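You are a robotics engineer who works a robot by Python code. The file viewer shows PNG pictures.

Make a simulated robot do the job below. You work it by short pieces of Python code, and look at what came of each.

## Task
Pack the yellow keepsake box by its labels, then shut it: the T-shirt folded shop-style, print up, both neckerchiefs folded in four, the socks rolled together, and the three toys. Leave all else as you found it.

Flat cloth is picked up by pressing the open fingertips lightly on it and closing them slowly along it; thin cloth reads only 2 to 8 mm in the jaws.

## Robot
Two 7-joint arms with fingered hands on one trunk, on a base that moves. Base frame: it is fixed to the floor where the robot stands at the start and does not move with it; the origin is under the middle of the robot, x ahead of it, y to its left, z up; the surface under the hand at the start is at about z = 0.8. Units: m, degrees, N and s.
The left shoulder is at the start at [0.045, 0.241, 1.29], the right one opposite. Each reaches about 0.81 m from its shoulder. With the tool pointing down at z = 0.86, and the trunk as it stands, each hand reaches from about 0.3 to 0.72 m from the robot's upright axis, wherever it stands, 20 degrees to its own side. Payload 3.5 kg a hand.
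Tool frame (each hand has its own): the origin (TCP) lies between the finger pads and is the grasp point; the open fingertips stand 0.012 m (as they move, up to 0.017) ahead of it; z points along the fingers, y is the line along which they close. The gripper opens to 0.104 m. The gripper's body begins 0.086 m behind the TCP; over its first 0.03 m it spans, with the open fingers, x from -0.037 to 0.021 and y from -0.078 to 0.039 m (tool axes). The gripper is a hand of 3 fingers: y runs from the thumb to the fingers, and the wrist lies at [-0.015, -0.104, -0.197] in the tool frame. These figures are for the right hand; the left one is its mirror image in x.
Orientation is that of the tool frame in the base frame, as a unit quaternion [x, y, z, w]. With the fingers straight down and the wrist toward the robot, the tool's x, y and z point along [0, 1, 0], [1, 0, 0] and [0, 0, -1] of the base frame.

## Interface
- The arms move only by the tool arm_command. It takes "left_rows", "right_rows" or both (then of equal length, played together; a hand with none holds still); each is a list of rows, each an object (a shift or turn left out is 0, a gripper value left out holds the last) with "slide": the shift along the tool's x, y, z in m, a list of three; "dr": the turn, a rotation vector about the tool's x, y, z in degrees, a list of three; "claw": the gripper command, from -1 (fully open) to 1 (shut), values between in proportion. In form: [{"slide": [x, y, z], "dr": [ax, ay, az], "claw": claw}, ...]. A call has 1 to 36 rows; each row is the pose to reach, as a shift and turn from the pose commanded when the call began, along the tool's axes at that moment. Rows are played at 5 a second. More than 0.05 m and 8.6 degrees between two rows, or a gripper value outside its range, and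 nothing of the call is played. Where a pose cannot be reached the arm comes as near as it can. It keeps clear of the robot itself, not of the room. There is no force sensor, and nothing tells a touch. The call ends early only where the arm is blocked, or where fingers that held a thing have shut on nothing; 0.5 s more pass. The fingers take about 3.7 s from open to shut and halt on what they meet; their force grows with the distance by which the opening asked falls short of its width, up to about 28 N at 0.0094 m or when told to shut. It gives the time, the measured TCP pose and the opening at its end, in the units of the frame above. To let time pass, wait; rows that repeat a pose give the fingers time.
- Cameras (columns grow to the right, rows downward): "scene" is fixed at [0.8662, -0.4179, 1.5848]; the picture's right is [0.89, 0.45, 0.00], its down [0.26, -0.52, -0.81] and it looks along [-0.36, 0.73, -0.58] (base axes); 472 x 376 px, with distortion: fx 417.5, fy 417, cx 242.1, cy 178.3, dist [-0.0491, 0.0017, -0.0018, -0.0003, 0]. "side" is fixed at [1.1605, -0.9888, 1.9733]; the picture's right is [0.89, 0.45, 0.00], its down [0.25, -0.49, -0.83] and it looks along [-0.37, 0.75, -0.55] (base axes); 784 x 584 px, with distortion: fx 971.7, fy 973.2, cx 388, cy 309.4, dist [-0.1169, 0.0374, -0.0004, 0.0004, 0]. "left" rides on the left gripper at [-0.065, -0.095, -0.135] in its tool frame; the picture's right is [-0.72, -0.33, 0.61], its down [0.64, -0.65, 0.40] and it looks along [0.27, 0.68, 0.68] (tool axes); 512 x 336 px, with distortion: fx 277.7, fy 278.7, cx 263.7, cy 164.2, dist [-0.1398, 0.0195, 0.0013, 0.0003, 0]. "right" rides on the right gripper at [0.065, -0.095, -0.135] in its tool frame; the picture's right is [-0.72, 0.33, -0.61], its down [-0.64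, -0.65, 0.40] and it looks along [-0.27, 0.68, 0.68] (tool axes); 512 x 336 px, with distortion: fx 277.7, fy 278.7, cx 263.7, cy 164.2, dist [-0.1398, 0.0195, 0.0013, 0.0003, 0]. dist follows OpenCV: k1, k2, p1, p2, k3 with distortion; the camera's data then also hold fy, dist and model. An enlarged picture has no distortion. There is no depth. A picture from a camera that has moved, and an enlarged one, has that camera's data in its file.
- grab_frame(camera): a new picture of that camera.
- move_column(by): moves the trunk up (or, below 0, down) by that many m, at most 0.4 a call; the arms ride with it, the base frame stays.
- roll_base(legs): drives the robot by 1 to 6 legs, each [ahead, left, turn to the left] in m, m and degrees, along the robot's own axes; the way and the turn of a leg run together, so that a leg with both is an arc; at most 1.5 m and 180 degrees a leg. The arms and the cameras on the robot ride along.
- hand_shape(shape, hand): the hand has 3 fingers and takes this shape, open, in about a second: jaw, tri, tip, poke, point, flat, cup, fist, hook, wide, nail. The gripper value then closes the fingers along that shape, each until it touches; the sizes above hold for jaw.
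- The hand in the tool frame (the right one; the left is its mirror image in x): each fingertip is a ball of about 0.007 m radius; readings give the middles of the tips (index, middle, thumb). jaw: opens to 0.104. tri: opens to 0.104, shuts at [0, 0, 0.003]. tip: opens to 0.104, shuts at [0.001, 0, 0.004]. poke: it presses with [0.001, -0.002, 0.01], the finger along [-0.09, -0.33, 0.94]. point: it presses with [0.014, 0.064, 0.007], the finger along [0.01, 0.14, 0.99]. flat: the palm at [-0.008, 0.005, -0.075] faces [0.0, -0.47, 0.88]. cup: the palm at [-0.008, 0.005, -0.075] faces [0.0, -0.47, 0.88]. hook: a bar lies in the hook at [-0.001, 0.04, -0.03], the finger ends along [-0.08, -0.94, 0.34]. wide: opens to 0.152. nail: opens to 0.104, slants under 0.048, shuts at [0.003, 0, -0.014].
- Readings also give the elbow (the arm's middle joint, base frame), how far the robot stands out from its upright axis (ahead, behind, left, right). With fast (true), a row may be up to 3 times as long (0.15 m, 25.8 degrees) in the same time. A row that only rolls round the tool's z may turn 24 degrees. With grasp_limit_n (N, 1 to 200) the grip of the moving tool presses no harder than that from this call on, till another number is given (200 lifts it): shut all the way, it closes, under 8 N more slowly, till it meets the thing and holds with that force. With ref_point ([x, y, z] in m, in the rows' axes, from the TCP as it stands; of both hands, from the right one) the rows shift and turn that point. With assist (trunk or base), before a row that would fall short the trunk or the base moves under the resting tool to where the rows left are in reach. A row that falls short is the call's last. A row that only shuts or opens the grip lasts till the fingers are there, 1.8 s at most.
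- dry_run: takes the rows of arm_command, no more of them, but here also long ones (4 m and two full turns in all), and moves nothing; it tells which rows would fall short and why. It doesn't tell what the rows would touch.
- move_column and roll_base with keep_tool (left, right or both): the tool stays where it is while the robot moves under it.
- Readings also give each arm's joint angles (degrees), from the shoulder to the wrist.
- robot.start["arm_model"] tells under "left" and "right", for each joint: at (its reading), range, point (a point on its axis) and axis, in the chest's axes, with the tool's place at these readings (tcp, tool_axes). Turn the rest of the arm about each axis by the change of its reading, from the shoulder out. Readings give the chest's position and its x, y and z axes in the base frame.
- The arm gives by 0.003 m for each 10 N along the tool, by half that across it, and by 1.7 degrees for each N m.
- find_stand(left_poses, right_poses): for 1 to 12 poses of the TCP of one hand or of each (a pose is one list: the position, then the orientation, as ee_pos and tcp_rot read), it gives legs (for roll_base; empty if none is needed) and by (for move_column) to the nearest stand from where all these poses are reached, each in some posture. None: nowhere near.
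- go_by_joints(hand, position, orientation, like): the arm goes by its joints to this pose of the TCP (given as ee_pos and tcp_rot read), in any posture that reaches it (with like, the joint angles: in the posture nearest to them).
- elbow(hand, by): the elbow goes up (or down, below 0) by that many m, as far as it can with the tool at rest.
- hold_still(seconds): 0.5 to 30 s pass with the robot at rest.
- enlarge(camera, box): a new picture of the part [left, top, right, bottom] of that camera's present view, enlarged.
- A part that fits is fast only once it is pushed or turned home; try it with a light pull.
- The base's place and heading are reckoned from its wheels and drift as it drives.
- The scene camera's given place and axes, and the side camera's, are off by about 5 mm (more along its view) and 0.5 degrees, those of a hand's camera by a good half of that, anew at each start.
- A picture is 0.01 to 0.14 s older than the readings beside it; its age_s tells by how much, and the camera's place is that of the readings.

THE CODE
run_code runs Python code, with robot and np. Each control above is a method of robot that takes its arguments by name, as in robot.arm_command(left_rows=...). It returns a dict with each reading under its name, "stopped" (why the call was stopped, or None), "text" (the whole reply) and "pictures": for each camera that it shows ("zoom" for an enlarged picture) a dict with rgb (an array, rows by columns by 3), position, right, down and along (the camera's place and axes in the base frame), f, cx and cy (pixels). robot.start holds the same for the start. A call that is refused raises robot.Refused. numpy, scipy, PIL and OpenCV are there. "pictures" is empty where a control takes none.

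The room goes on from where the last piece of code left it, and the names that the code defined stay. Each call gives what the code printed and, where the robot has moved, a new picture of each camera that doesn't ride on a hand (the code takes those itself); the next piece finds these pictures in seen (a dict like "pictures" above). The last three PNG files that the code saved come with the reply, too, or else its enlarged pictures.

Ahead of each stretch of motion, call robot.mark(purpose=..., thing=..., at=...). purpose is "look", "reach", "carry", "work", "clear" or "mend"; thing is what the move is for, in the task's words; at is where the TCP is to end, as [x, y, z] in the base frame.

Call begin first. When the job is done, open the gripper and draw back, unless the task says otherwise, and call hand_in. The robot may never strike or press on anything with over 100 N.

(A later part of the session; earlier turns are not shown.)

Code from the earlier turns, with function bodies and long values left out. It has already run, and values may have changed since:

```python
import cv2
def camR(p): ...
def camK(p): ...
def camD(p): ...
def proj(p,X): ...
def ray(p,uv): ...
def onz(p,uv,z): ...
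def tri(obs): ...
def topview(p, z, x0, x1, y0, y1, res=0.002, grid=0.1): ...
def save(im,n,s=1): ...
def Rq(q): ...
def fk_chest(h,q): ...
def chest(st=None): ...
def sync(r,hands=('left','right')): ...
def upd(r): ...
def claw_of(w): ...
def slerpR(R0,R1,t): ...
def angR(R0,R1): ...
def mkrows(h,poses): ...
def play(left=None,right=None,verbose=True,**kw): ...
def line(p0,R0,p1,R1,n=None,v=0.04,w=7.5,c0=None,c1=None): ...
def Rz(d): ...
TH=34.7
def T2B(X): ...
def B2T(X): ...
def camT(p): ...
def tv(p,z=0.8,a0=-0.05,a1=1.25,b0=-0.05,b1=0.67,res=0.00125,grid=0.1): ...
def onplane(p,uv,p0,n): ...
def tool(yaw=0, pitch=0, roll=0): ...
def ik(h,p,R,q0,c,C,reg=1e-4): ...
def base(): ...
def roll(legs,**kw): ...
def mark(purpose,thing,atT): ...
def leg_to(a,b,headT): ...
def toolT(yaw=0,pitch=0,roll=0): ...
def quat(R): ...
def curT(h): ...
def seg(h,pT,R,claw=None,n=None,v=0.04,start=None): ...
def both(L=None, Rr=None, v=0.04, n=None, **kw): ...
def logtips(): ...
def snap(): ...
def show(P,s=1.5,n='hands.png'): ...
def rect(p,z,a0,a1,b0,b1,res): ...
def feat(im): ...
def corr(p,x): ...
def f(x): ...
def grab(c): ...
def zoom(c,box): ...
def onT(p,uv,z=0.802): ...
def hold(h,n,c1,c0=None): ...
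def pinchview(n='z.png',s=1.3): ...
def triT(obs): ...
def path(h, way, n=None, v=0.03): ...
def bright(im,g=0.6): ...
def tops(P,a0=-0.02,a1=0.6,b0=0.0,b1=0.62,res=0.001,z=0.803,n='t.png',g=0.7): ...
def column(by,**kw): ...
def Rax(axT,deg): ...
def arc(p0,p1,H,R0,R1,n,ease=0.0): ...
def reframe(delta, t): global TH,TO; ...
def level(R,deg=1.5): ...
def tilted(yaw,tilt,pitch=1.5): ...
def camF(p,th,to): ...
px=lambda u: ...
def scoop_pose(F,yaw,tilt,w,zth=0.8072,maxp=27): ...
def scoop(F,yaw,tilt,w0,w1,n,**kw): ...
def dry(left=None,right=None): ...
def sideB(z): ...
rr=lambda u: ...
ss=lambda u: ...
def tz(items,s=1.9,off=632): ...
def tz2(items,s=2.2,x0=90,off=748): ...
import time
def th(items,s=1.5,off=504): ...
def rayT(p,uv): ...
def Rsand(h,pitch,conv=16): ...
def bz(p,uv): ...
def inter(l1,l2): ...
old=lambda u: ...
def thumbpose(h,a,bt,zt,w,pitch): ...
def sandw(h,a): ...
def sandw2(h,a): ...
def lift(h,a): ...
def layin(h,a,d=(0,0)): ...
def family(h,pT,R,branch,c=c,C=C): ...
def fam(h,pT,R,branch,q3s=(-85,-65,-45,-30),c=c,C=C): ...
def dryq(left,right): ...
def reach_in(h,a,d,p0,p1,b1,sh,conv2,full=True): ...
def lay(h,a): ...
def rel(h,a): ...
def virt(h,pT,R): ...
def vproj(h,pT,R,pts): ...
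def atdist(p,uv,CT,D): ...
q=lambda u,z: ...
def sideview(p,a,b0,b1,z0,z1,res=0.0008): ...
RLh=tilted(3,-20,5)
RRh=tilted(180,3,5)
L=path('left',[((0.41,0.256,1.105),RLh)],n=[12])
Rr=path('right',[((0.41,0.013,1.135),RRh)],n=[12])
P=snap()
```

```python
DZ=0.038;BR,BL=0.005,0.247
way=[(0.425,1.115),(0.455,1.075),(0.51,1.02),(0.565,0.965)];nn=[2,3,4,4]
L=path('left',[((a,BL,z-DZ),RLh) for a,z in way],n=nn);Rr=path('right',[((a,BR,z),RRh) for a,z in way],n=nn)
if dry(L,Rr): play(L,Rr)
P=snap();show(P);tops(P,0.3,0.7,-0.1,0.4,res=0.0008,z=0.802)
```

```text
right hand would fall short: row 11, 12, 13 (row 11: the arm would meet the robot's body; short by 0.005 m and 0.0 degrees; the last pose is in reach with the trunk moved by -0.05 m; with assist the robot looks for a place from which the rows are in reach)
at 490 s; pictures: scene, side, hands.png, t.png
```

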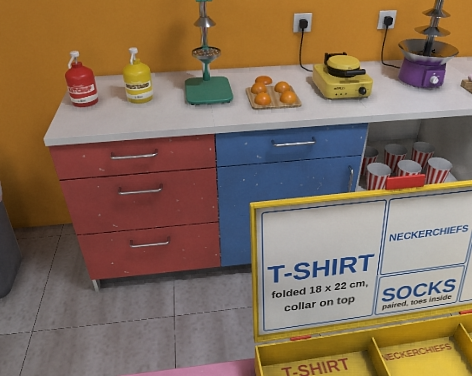

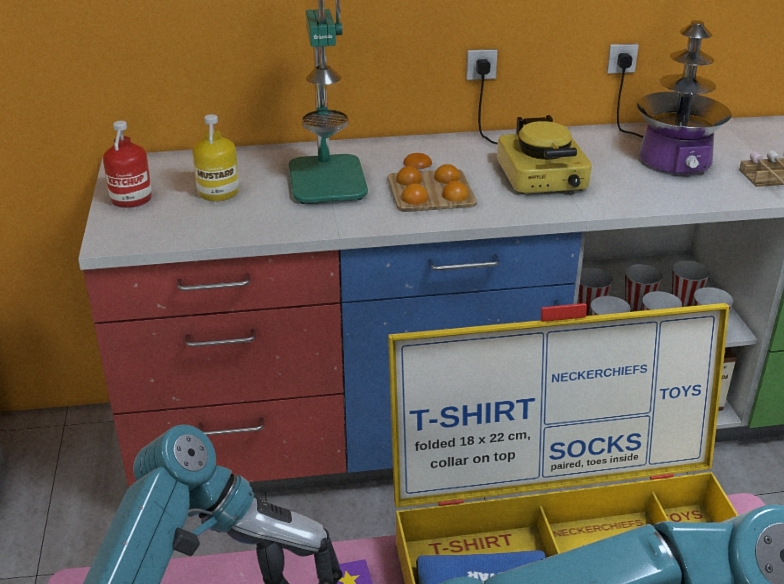

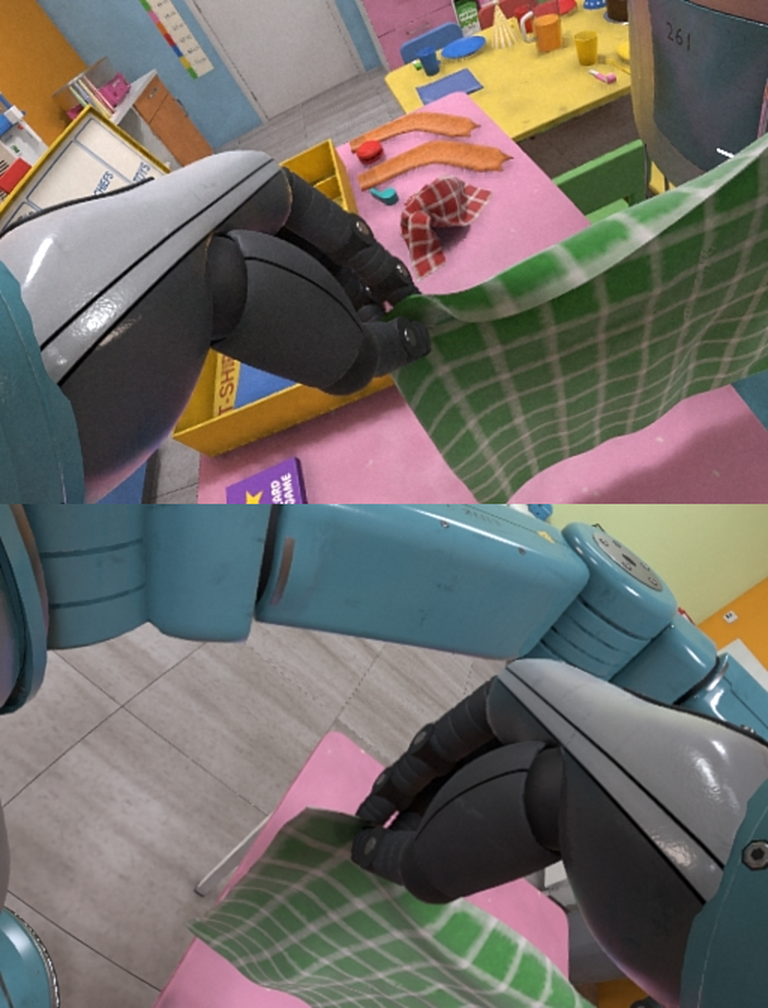

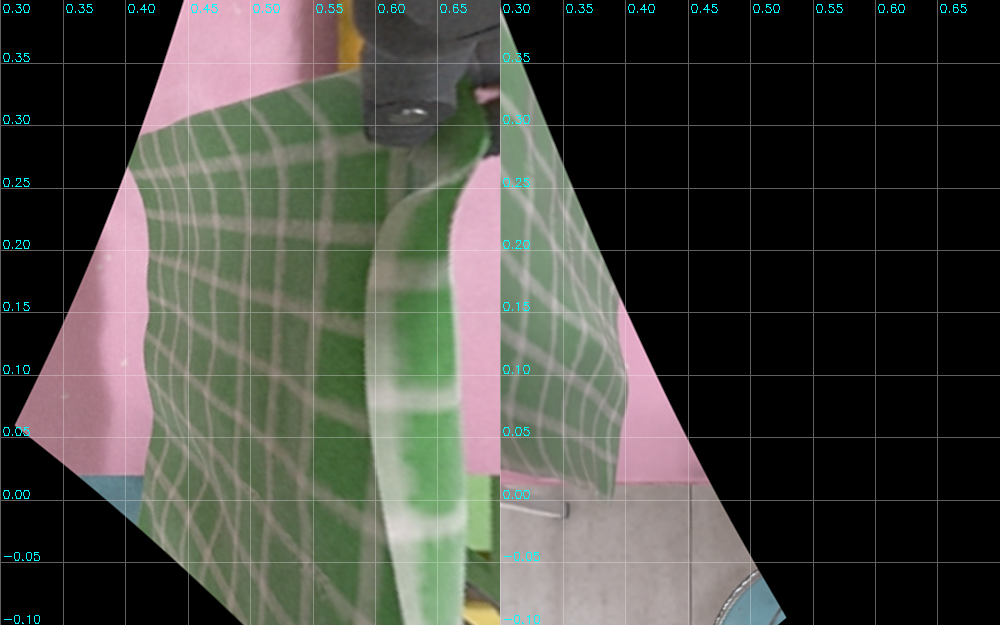

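```python
RRe=tilted(188,13,5)
L=path('left',[((a,BL,z-DZ),RLh) for a,z in way],n=nn);Rr=path('right',[((a,BR,z),slerpR(RRh,RRe,t)) for (a,z),t in zip(way,(.15,.4,.75,1))],n=nn)
ret=[(0.52,0.94),(0.465,0.895),(0.437,0.84)]
L2=line(L[-1][0],RLh,T2B((0.47,BL,0.84)),RLh,n=4);R2=line(Rr[-1][0],RRe,T2B((0.437,BR,0.84)),RRh,n=4)
print(dry(L+L2,Rr+R2))
if dry(L,Rr): play(L,Rr)
P=snap();show(P);tops(P,0.3,0.7,-0.1,0.4,res=0.0008,z=0.802)
```

```text
right hand would fall short: row 16, 17 (row 16: the arm would meet the robot's body; short by 0.041 m and 3.0 degrees; another posture of the arm reaches the last pose; with assist the robot looks for a place from which the rows are in reach)
False
left err mm [-0.3  0.8  0.3] ang 0.3 w 0.0048 q [101.1, 29.4, -101.4, 74.0, 139.4, -63.7, -49.7]
right err mm [-1.2  0.3 -0.3] ang 0.4 w 0.0044 q [113.9, 19.6, -103.1, 125.1, 106.8, -33.1, 3.4]
at 493 s; pictures: scene, side, hands.png, t.png
```

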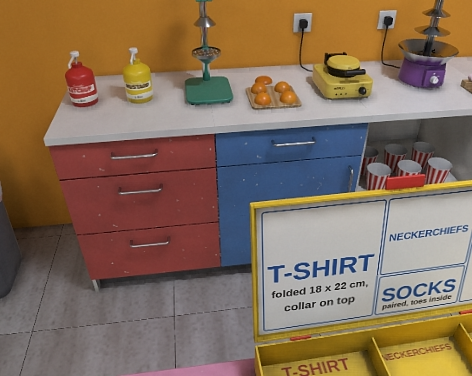

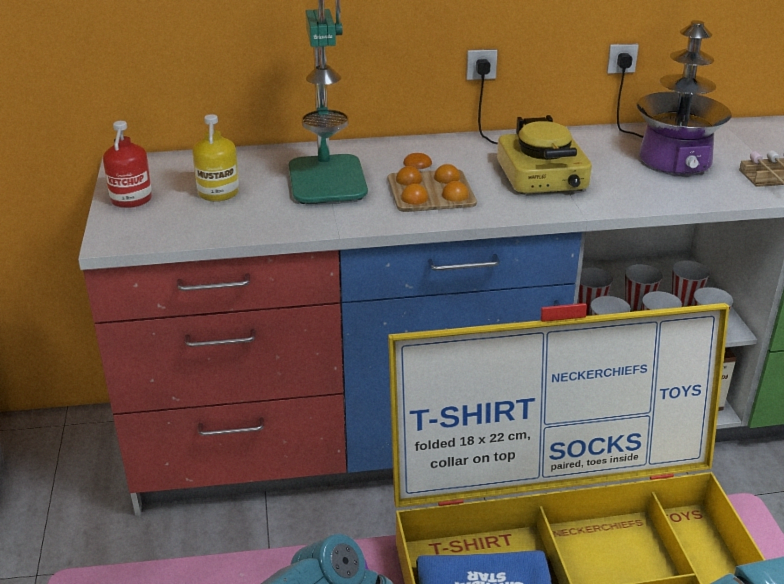

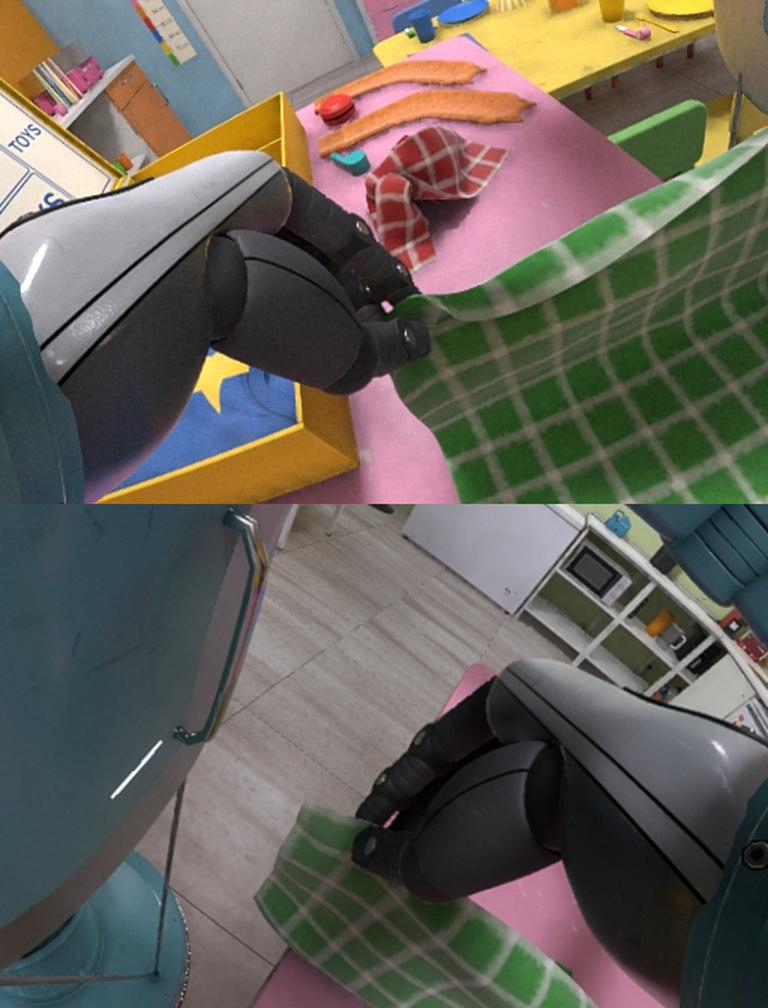

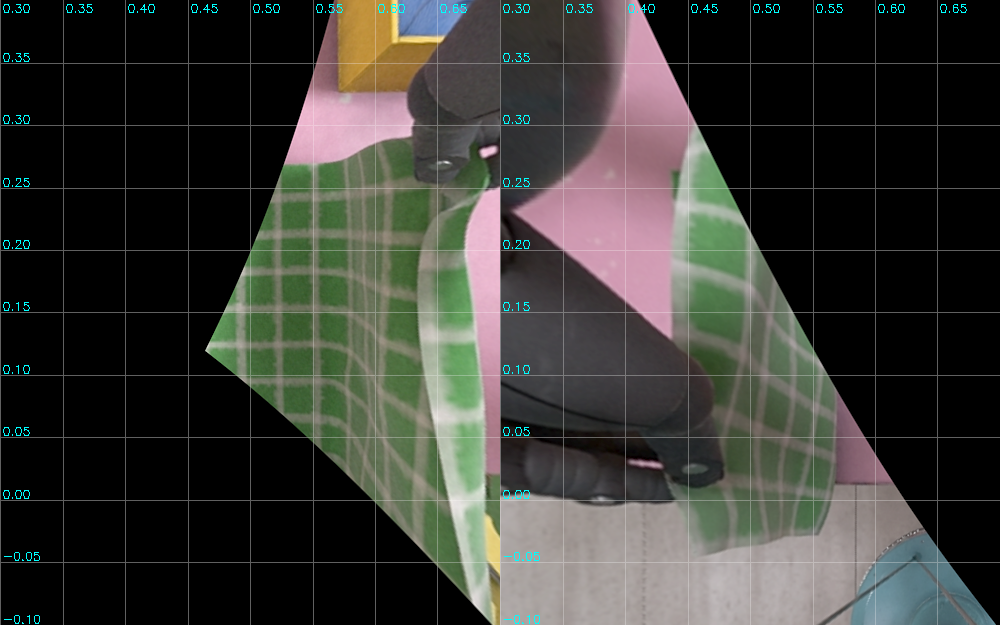

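```python
RRe2=tilted(188,13,0);RLe=tilted(3,-18,0)
L=path('left',[((0.562,BL-0.003,0.87),RLe)],n=[4]);Rr=path('right',[((0.537,BR,0.90),RRe2)],n=[4])
L2=line(L[-1][0],RLe,T2B((0.557,BL,0.83)),RLe,n=2);R2=line(Rr[-1][0],RRe2,T2B((0.524,BR,0.835)),RRe2,n=2)
ok=dry(L+L2,Rr+R2);print(ok)
if ok:
    play(L,Rr)
    roll([[0,0.075,0]])
    print(curT('left'),curT('right'))
P=snap();show(P);tops(P,0.3,0.7,-0.1,0.4,res=0.0008,z=0.802)
```

```text
True
left err mm [ 0.2  0.4 -0.4] ang 0.2 w 0.0048 q [97.0, 26.9, -103.6, 72.9, 133.4, -61.1, -51.1]
right err mm [-1.4  0.3 -0.5] ang 0.2 w 0.0044 q [109.6, 8.4, -109.9, 116.6, 100.3, -31.2, 5.9]
stopped None base T [ 0.556  -0.2551] head T 89.6
[0.4893 0.2445 0.87  ] [0.4629 0.0067 0.8998]
at 497 s; pictures: scene, side, hands.png, t.png
```

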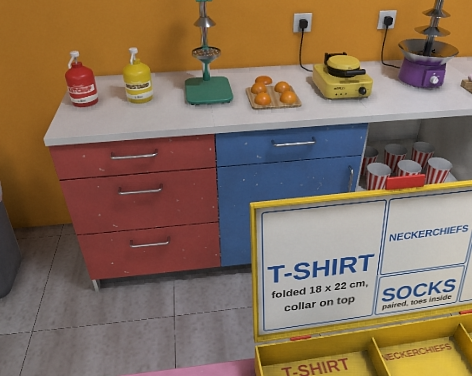

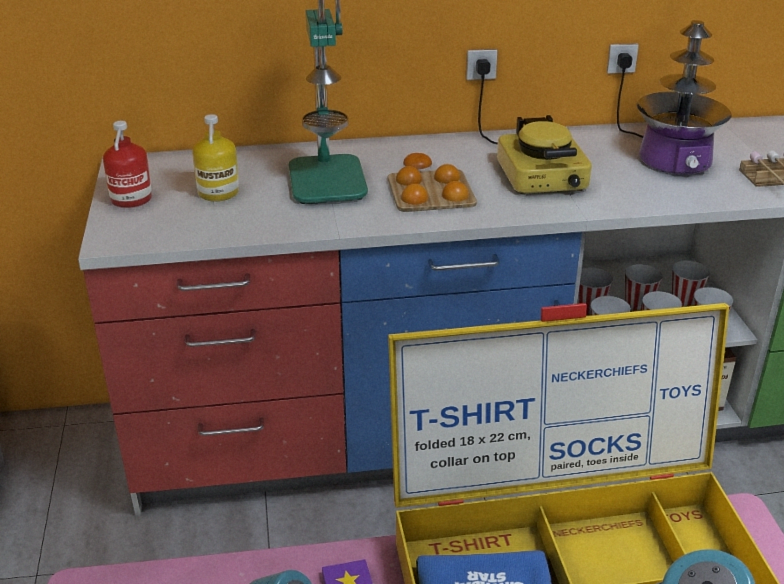

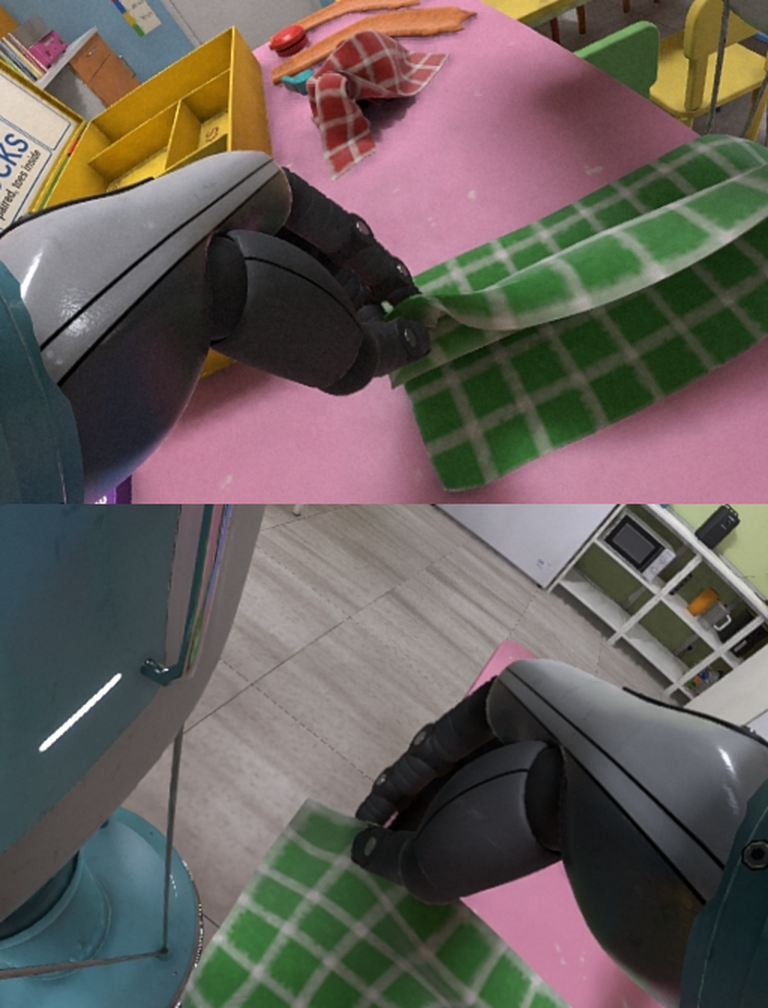

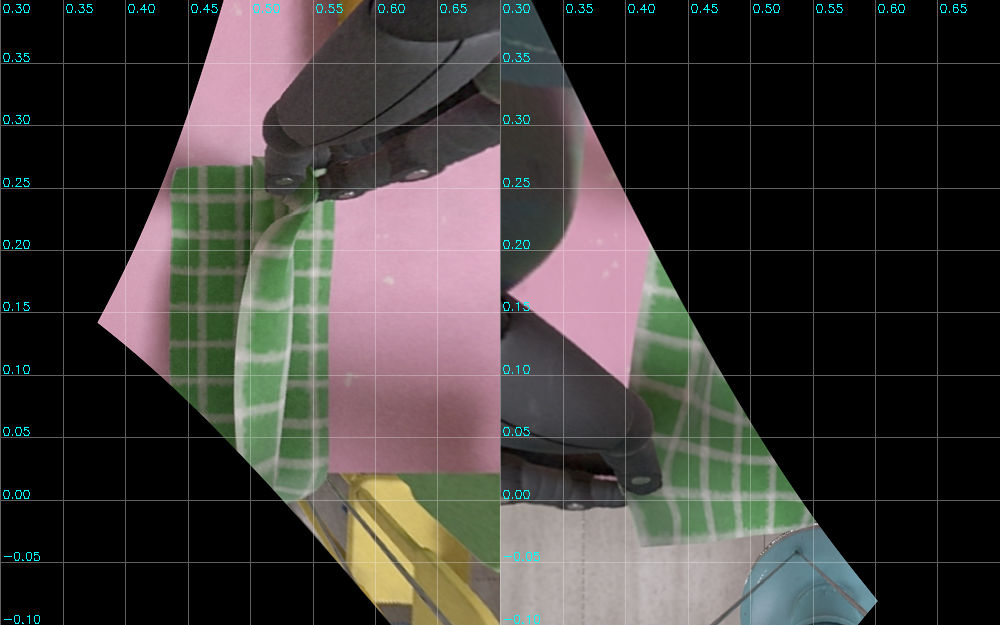

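```python
RLe=tilted(3,-15,22);RRe3=tilted(186,10,-5)
L=path('left',[((0.476,0.242,0.826),RLe)],n=[6]);Rr=path('right',[((0.451,0.004,0.828),RRe3)],n=[6])
if dry(L,Rr): play(L,Rr)
P=snap();show(P);tops(P,0.3,0.7,-0.1,0.4,res=0.0008,z=0.805)
```

```text
left err mm [-0.2  0.2 -0.2] ang 0.3 w 0.0048 q [78.4, 37.8, -90.5, 75.2, 142.1, -52.3, -72.7]
right err mm [ 0.2 -0.5  0.1] ang 0.2 w 0.0044 q [103.7, 0.2, -116.3, 111.0, 83.9, -31.0, 17.9]
at 499 s; pictures: scene, side, hands.png, t.png
```

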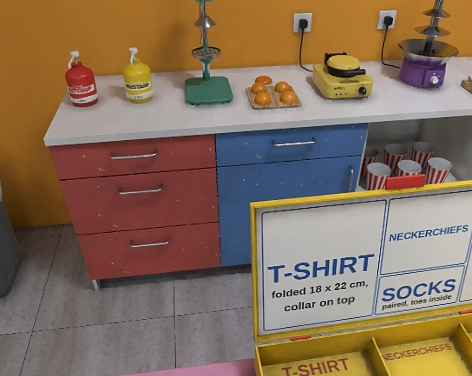

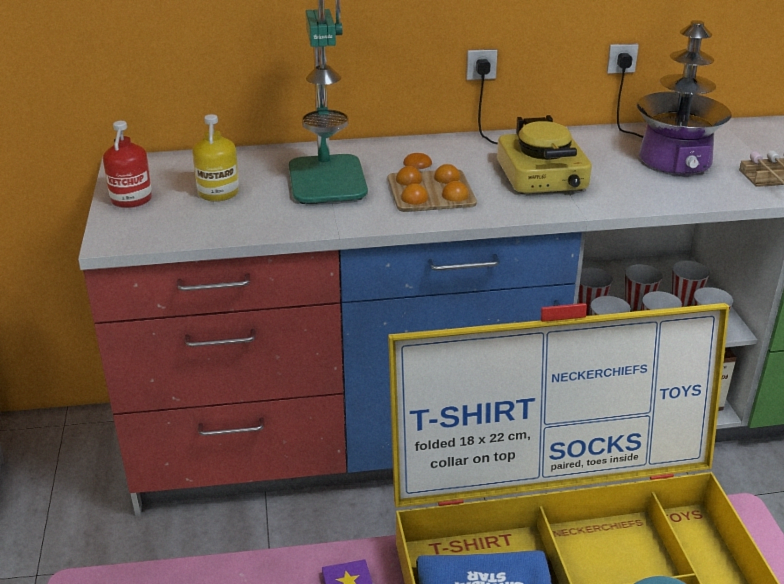

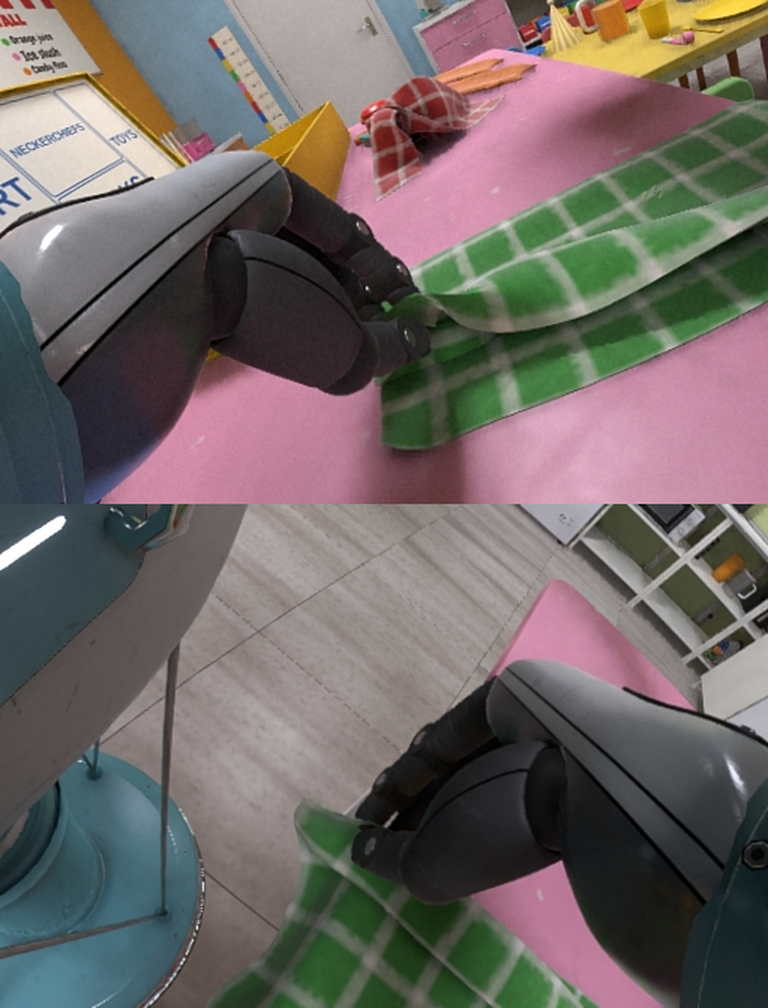

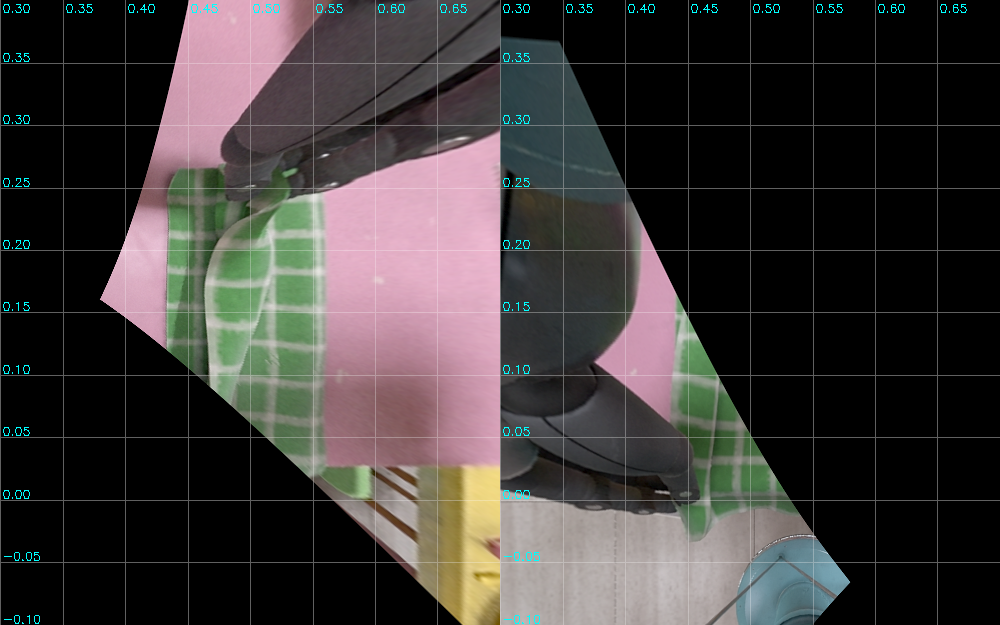

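```python
RLv=tilted(3,-18,5);RRv=tilted(188,13,3)
L=path('left',[((0.49,0.243,0.868),RLv),((0.55,0.244,0.905),RLv),((0.607,0.245,0.897),RLv)],n=[3,4,4])
Rr=path('right',[((0.465,0.005,0.89),RRv),((0.54,0.005,0.94),RRv),((0.605,0.005,0.935),RRv)],n=[3,4,4])
if dry(L,Rr):
    mark('mend','green neckerchief: move the fold to the middle',(0.605,0.005,0.935))
    play(L,Rr)
P=snap();show(P);tops(P,0.3,0.7,-0.1,0.4,res=0.0008,z=0.802)
```

```text
left err mm [-0.   0.1  0.2] ang 0.2 w 0.0048 q [95.9, 13.0, -98.1, 66.3, 131.9, -56.5, -42.6]
right err mm [ 0.3 -0.5  0.5] ang 0.1 w 0.0044 q [109.6, 42.9, -106.4, 136.5, 108.7, -40.2, -12.3]
at 503 s; pictures: scene, side, hands.png, t.png
```

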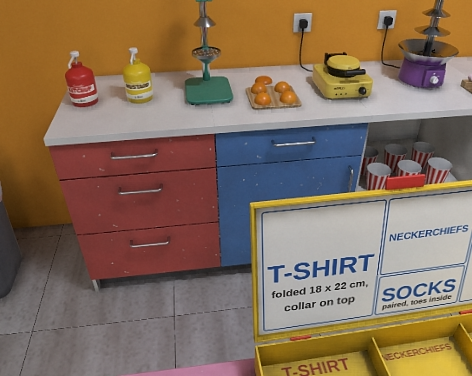

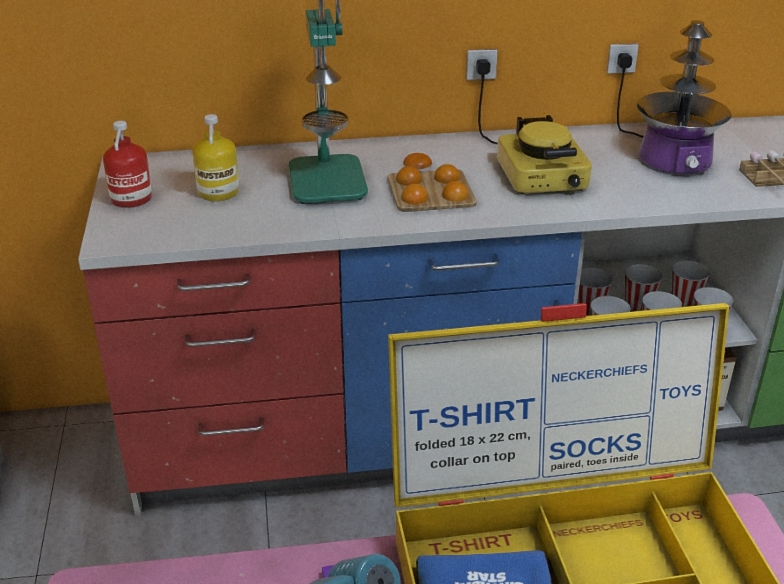

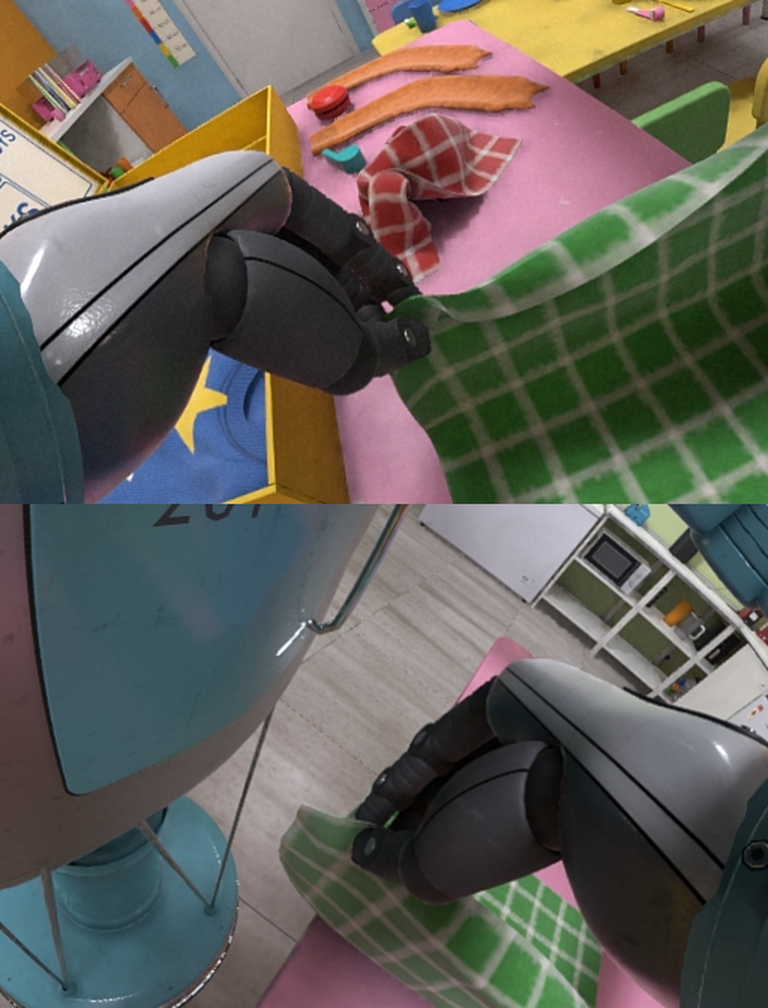

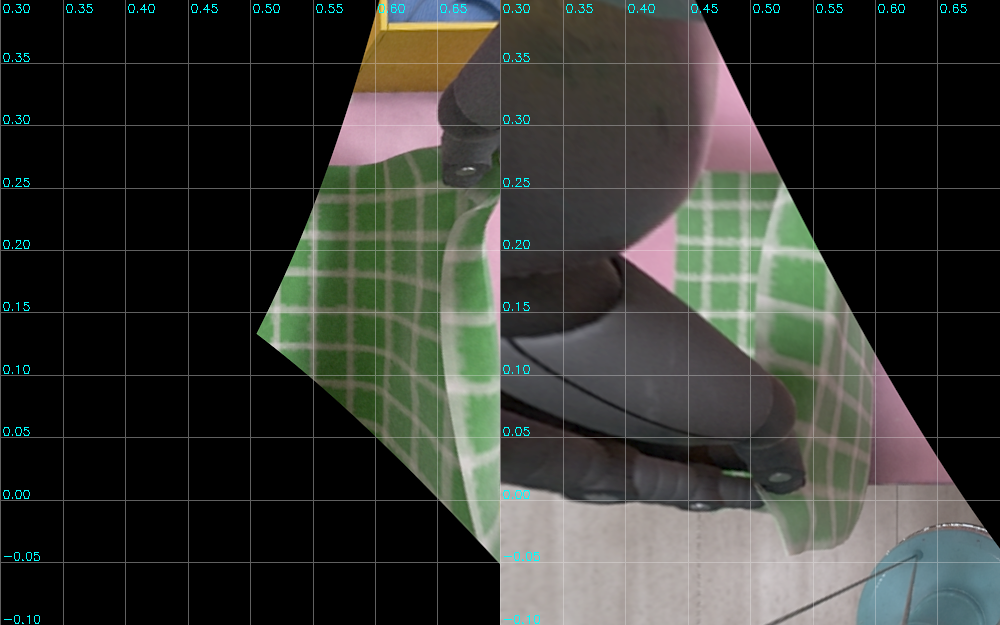

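```python
RLe=tilted(3,-15,22);RRe3=tilted(186,10,-5)
wl=[(0.575,0.875),(0.535,0.857),(0.505,0.835),(0.487,0.821)];wr=[(0.57,0.905),(0.52,0.878),(0.48,0.845),(0.457,0.823)];ts=(.2,.5,.8,1)
L=path('left',[((a,0.243,z),slerpR(RLv,RLe,t)) for (a,z),t in zip(wl,ts)],n=[3,3,3,3])
Rr=path('right',[((a,0.004,z),slerpR(RRv,RRe3,t)) for (a,z),t in zip(wr,ts)],n=[3,3,3,3])
if dry(L,Rr):
    mark('work','green neckerchief: fold in half',(0.457,0.004,0.823))
    play(L,Rr)
P=snap();show(P);tops(P,0.3,0.7,-0.1,0.4,res=0.0008,z=0.804)
```

```text
left err mm [-0.4 -0.5  0. ] ang 0.2 w 0.0052 q [77.0, 36.5, -88.8, 74.9, 140.0, -51.6, -71.2]
right err mm [ 0.4 -0.3 -0.1] ang 0.2 w 0.0044 q [100.6, 2.4, -114.8, 111.7, 81.8, -33.6, 17.1]
at 507 s; pictures: scene, side, hands.png, t.png
```

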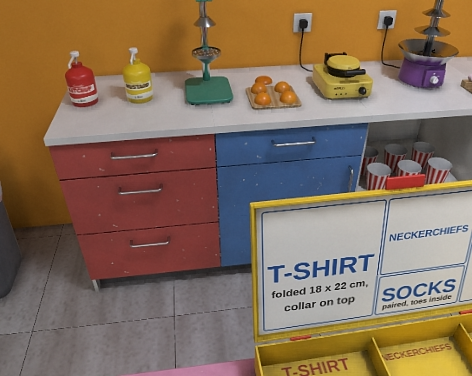

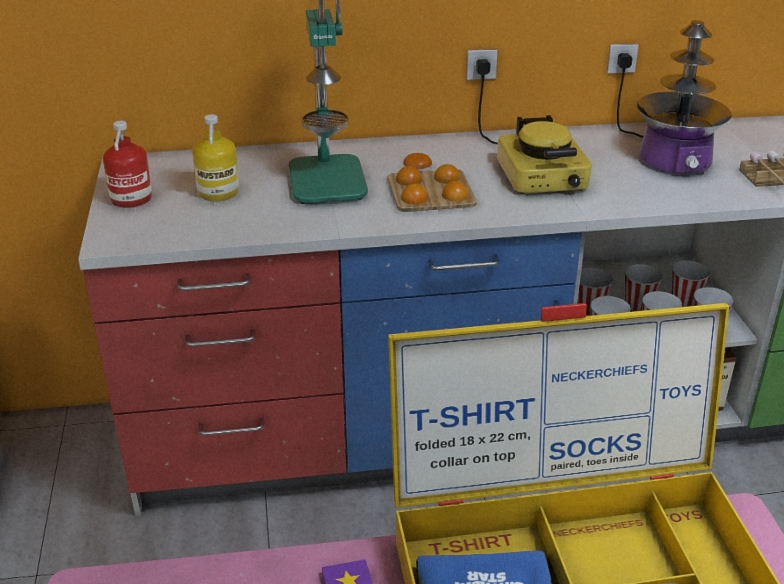

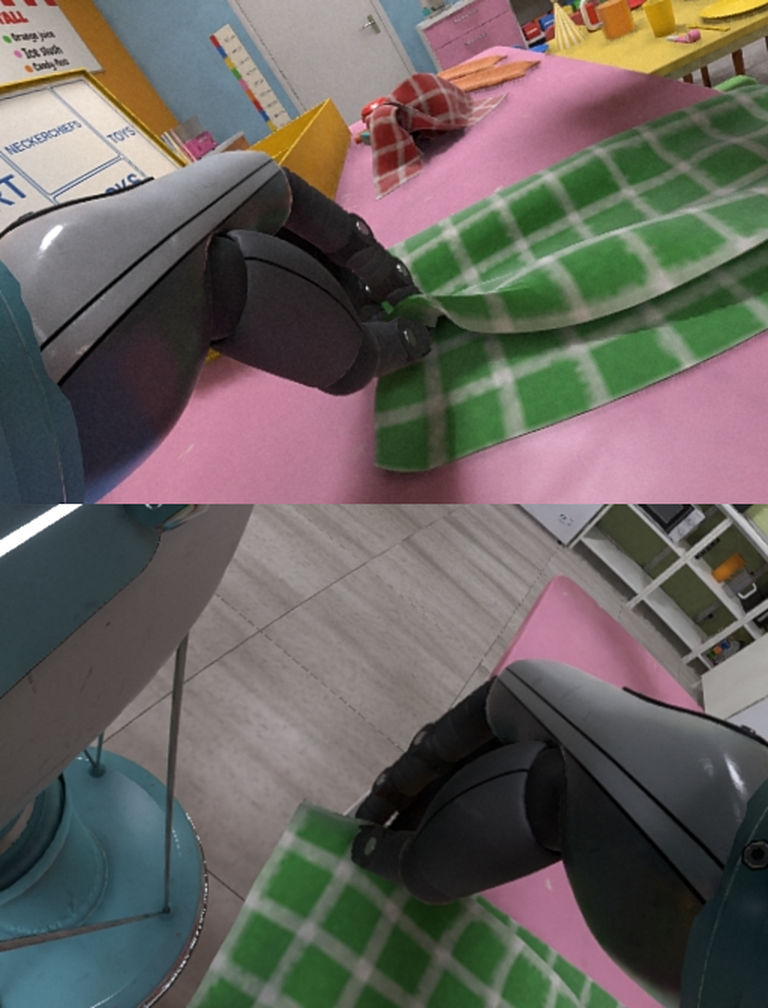

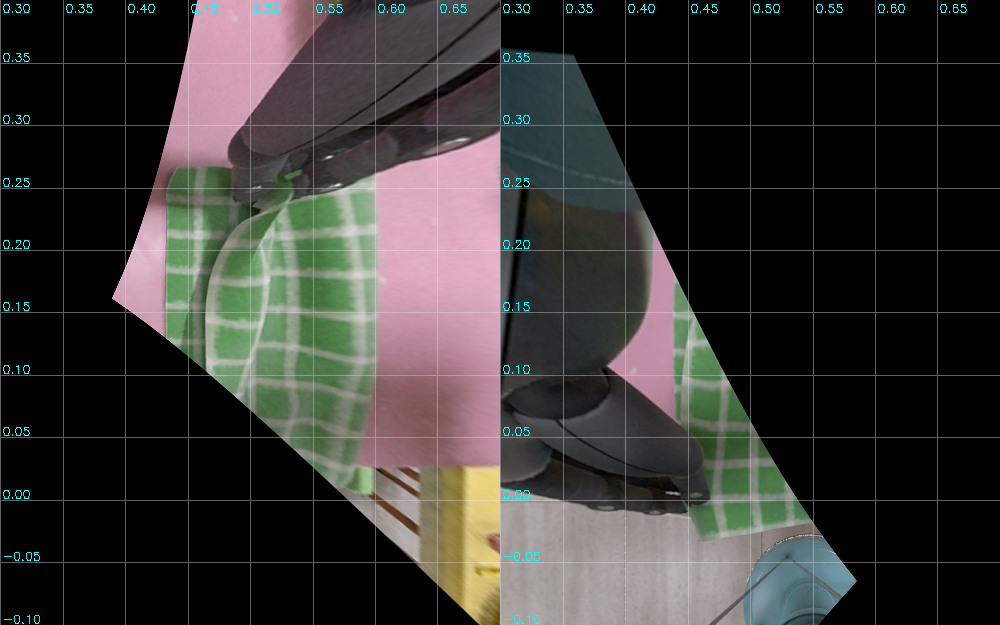

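```python
c=claw_of(0.03)
L=path('left',[((0.481,0.243,0.821),RLe)],n=[1]);Rr=path('right',[((0.452,0.004,0.823),RRe3)],n=[1])
L+=[(L[-1][0],RLe,c)]*2+line(L[-1][0],RLe,T2B((0.455,0.245,0.845)),RLe,n=3,c0=c,c1=c)+line(T2B((0.455,0.245,0.845)),RLe,T2B((0.43,0.24,0.90)),tilted(8,-5,10),n=3,c0=c,c1=c)
Rr+=[(Rr[-1][0],RRe3,c)]*2+line(Rr[-1][0],RRe3,T2B((0.452,0.004,0.85)),RRe3,n=3,c0=c,c1=c)+line(T2B((0.452,0.004,0.85)),RRe3,T2B((0.50,0.02,0.90)),tilted(180,8,0),n=3,c0=c,c1=c)
if dry(L,Rr):
    mark('clear','green neckerchief',(0.43,0.24,0.9))
    play(L,Rr)
P=snap();show(P);tops(P,0.3,0.7,-0.1,0.4,res=0.0008,z=0.804)
```

```text
left err mm [ 0.1 -0.5 -0.1] ang 0.2 w 0.0289 q [95.3, 49.5, -96.7, 96.3, 124.7, -47.0, -51.0]
right err mm [ 0.5 -0.4  0.5] ang 0.3 w 0.0292 q [109.6, 17.4, -109.8, 127.0, 79.1, -33.7, 25.9]
at 510 s; pictures: scene, side, hands.png, t.png
```

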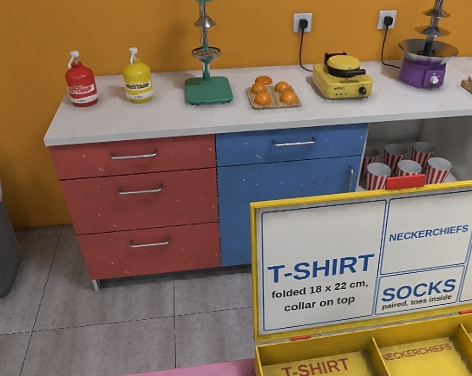

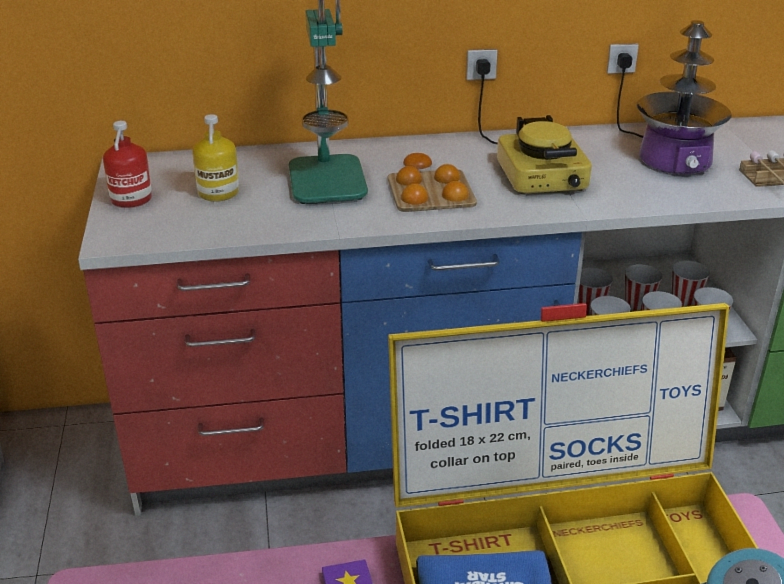

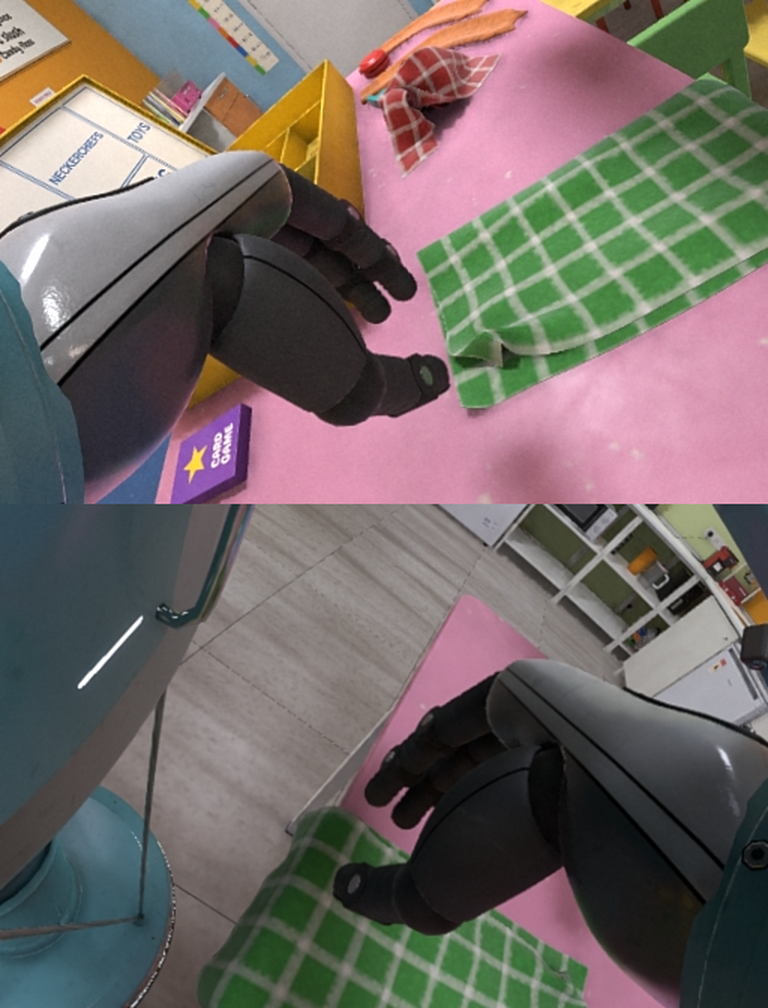

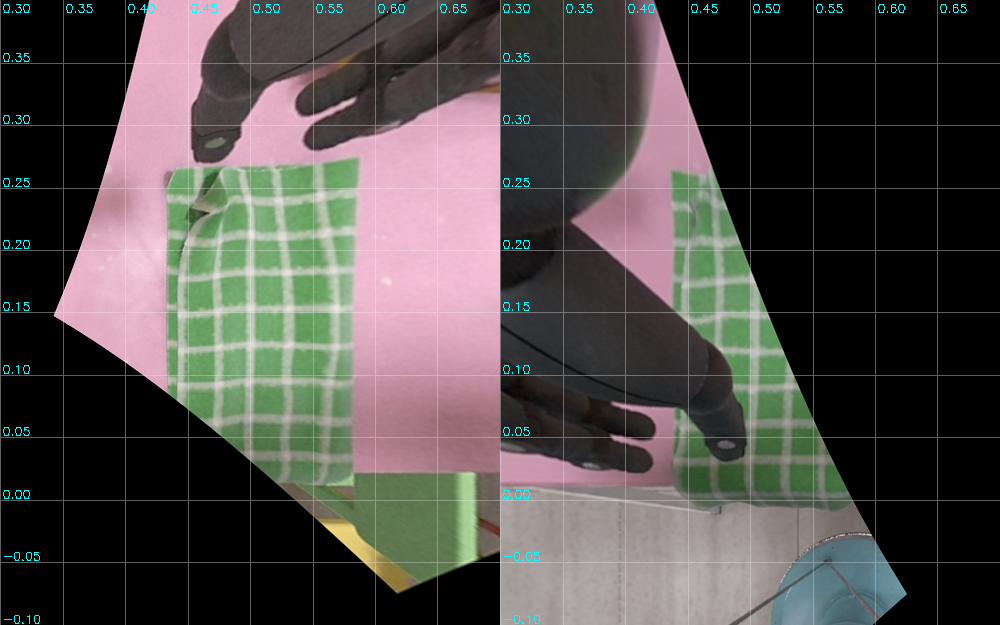

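```python
Za=zoom('left',[285,190,385,280]);Zb=zoom('right',[330,280,410,336])
save(bright(np.hstack([Za['rgb'],Zb['rgb']]),0.7),'z.png',1.5)
```

```text
at 510 s; pictures: z.png
```

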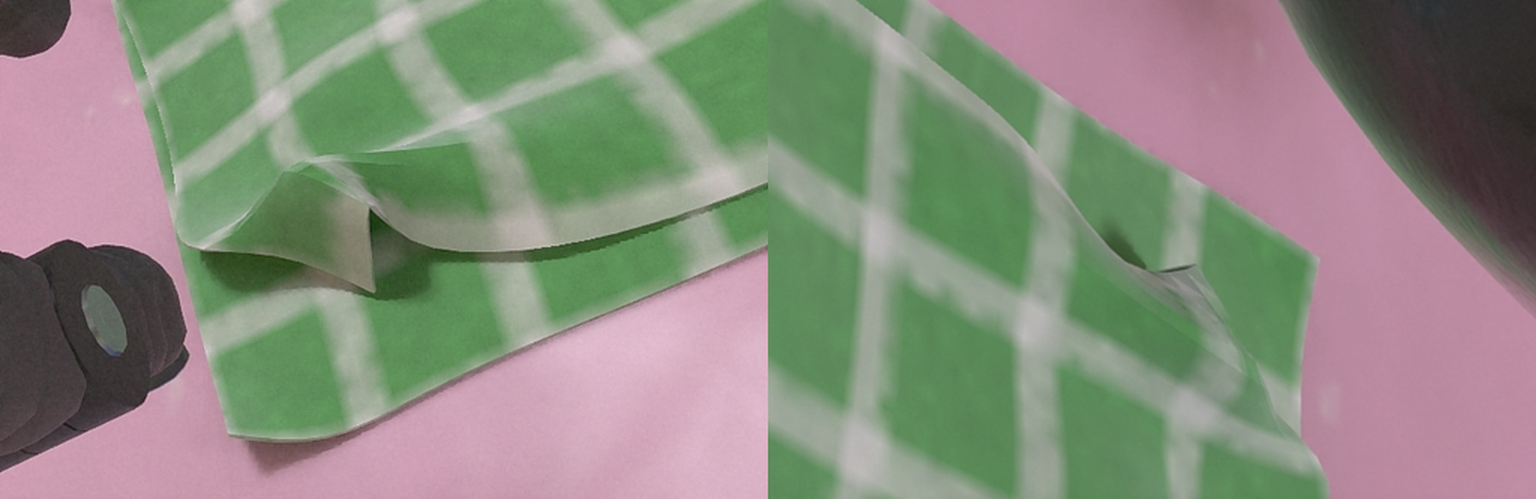

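```python
for nm,u,v in(('tip',(374,292),(1195,266)),('kink',(370,205),(1150,272))):
    print(nm,triT([(Za,np.array(u)/1.5),(Zb,(np.array(v)-[768,0])/1.5)]))
print(onT(Za,np.array([(374,292)])/1.5,0.803))
Rn=tilted(5,-5,25);RT=Rz(-TH)@Rn;tp=lambda X:np.array(X)-RT@np.array([0,-0.023,0.003])
L=path('left',[(tp((0.446,0.212,0.835)),Rn),(tp((0.449,0.214,0.8125)),Rn),(tp((0.447,0.245,0.8125)),Rn),(tp((0.441,0.272,0.818)),Rn),((0.42,0.25,0.90),tilted(15,0,12))],n=[3,2,3,2,3])
if dry(L,None):
    mark('work','green neckerchief: smooth out the corner',(0.46,0.27,0.83))
    play(L)
P=snap();show(P);tops(P,0.3,0.7,-0.1,0.4,res=0.0008,z=0.804)
```

```text
tip (array([0.4518, 0.2342, 0.8063]), array([0.0013, 0.0013]))
kink (array([0.4606, 0.2248, 0.8111]), array([0.0028, 0.0028]))
[[0.4528 0.2341 0.803 ]]
left err mm [-0.2  0.2  0.1] ang 0.4 w 0.0289 q [96.7, 54.1, -99.6, 102.4, 118.3, -36.6, -44.9]
at 513 s; pictures: scene, side, hands.png, t.png
```

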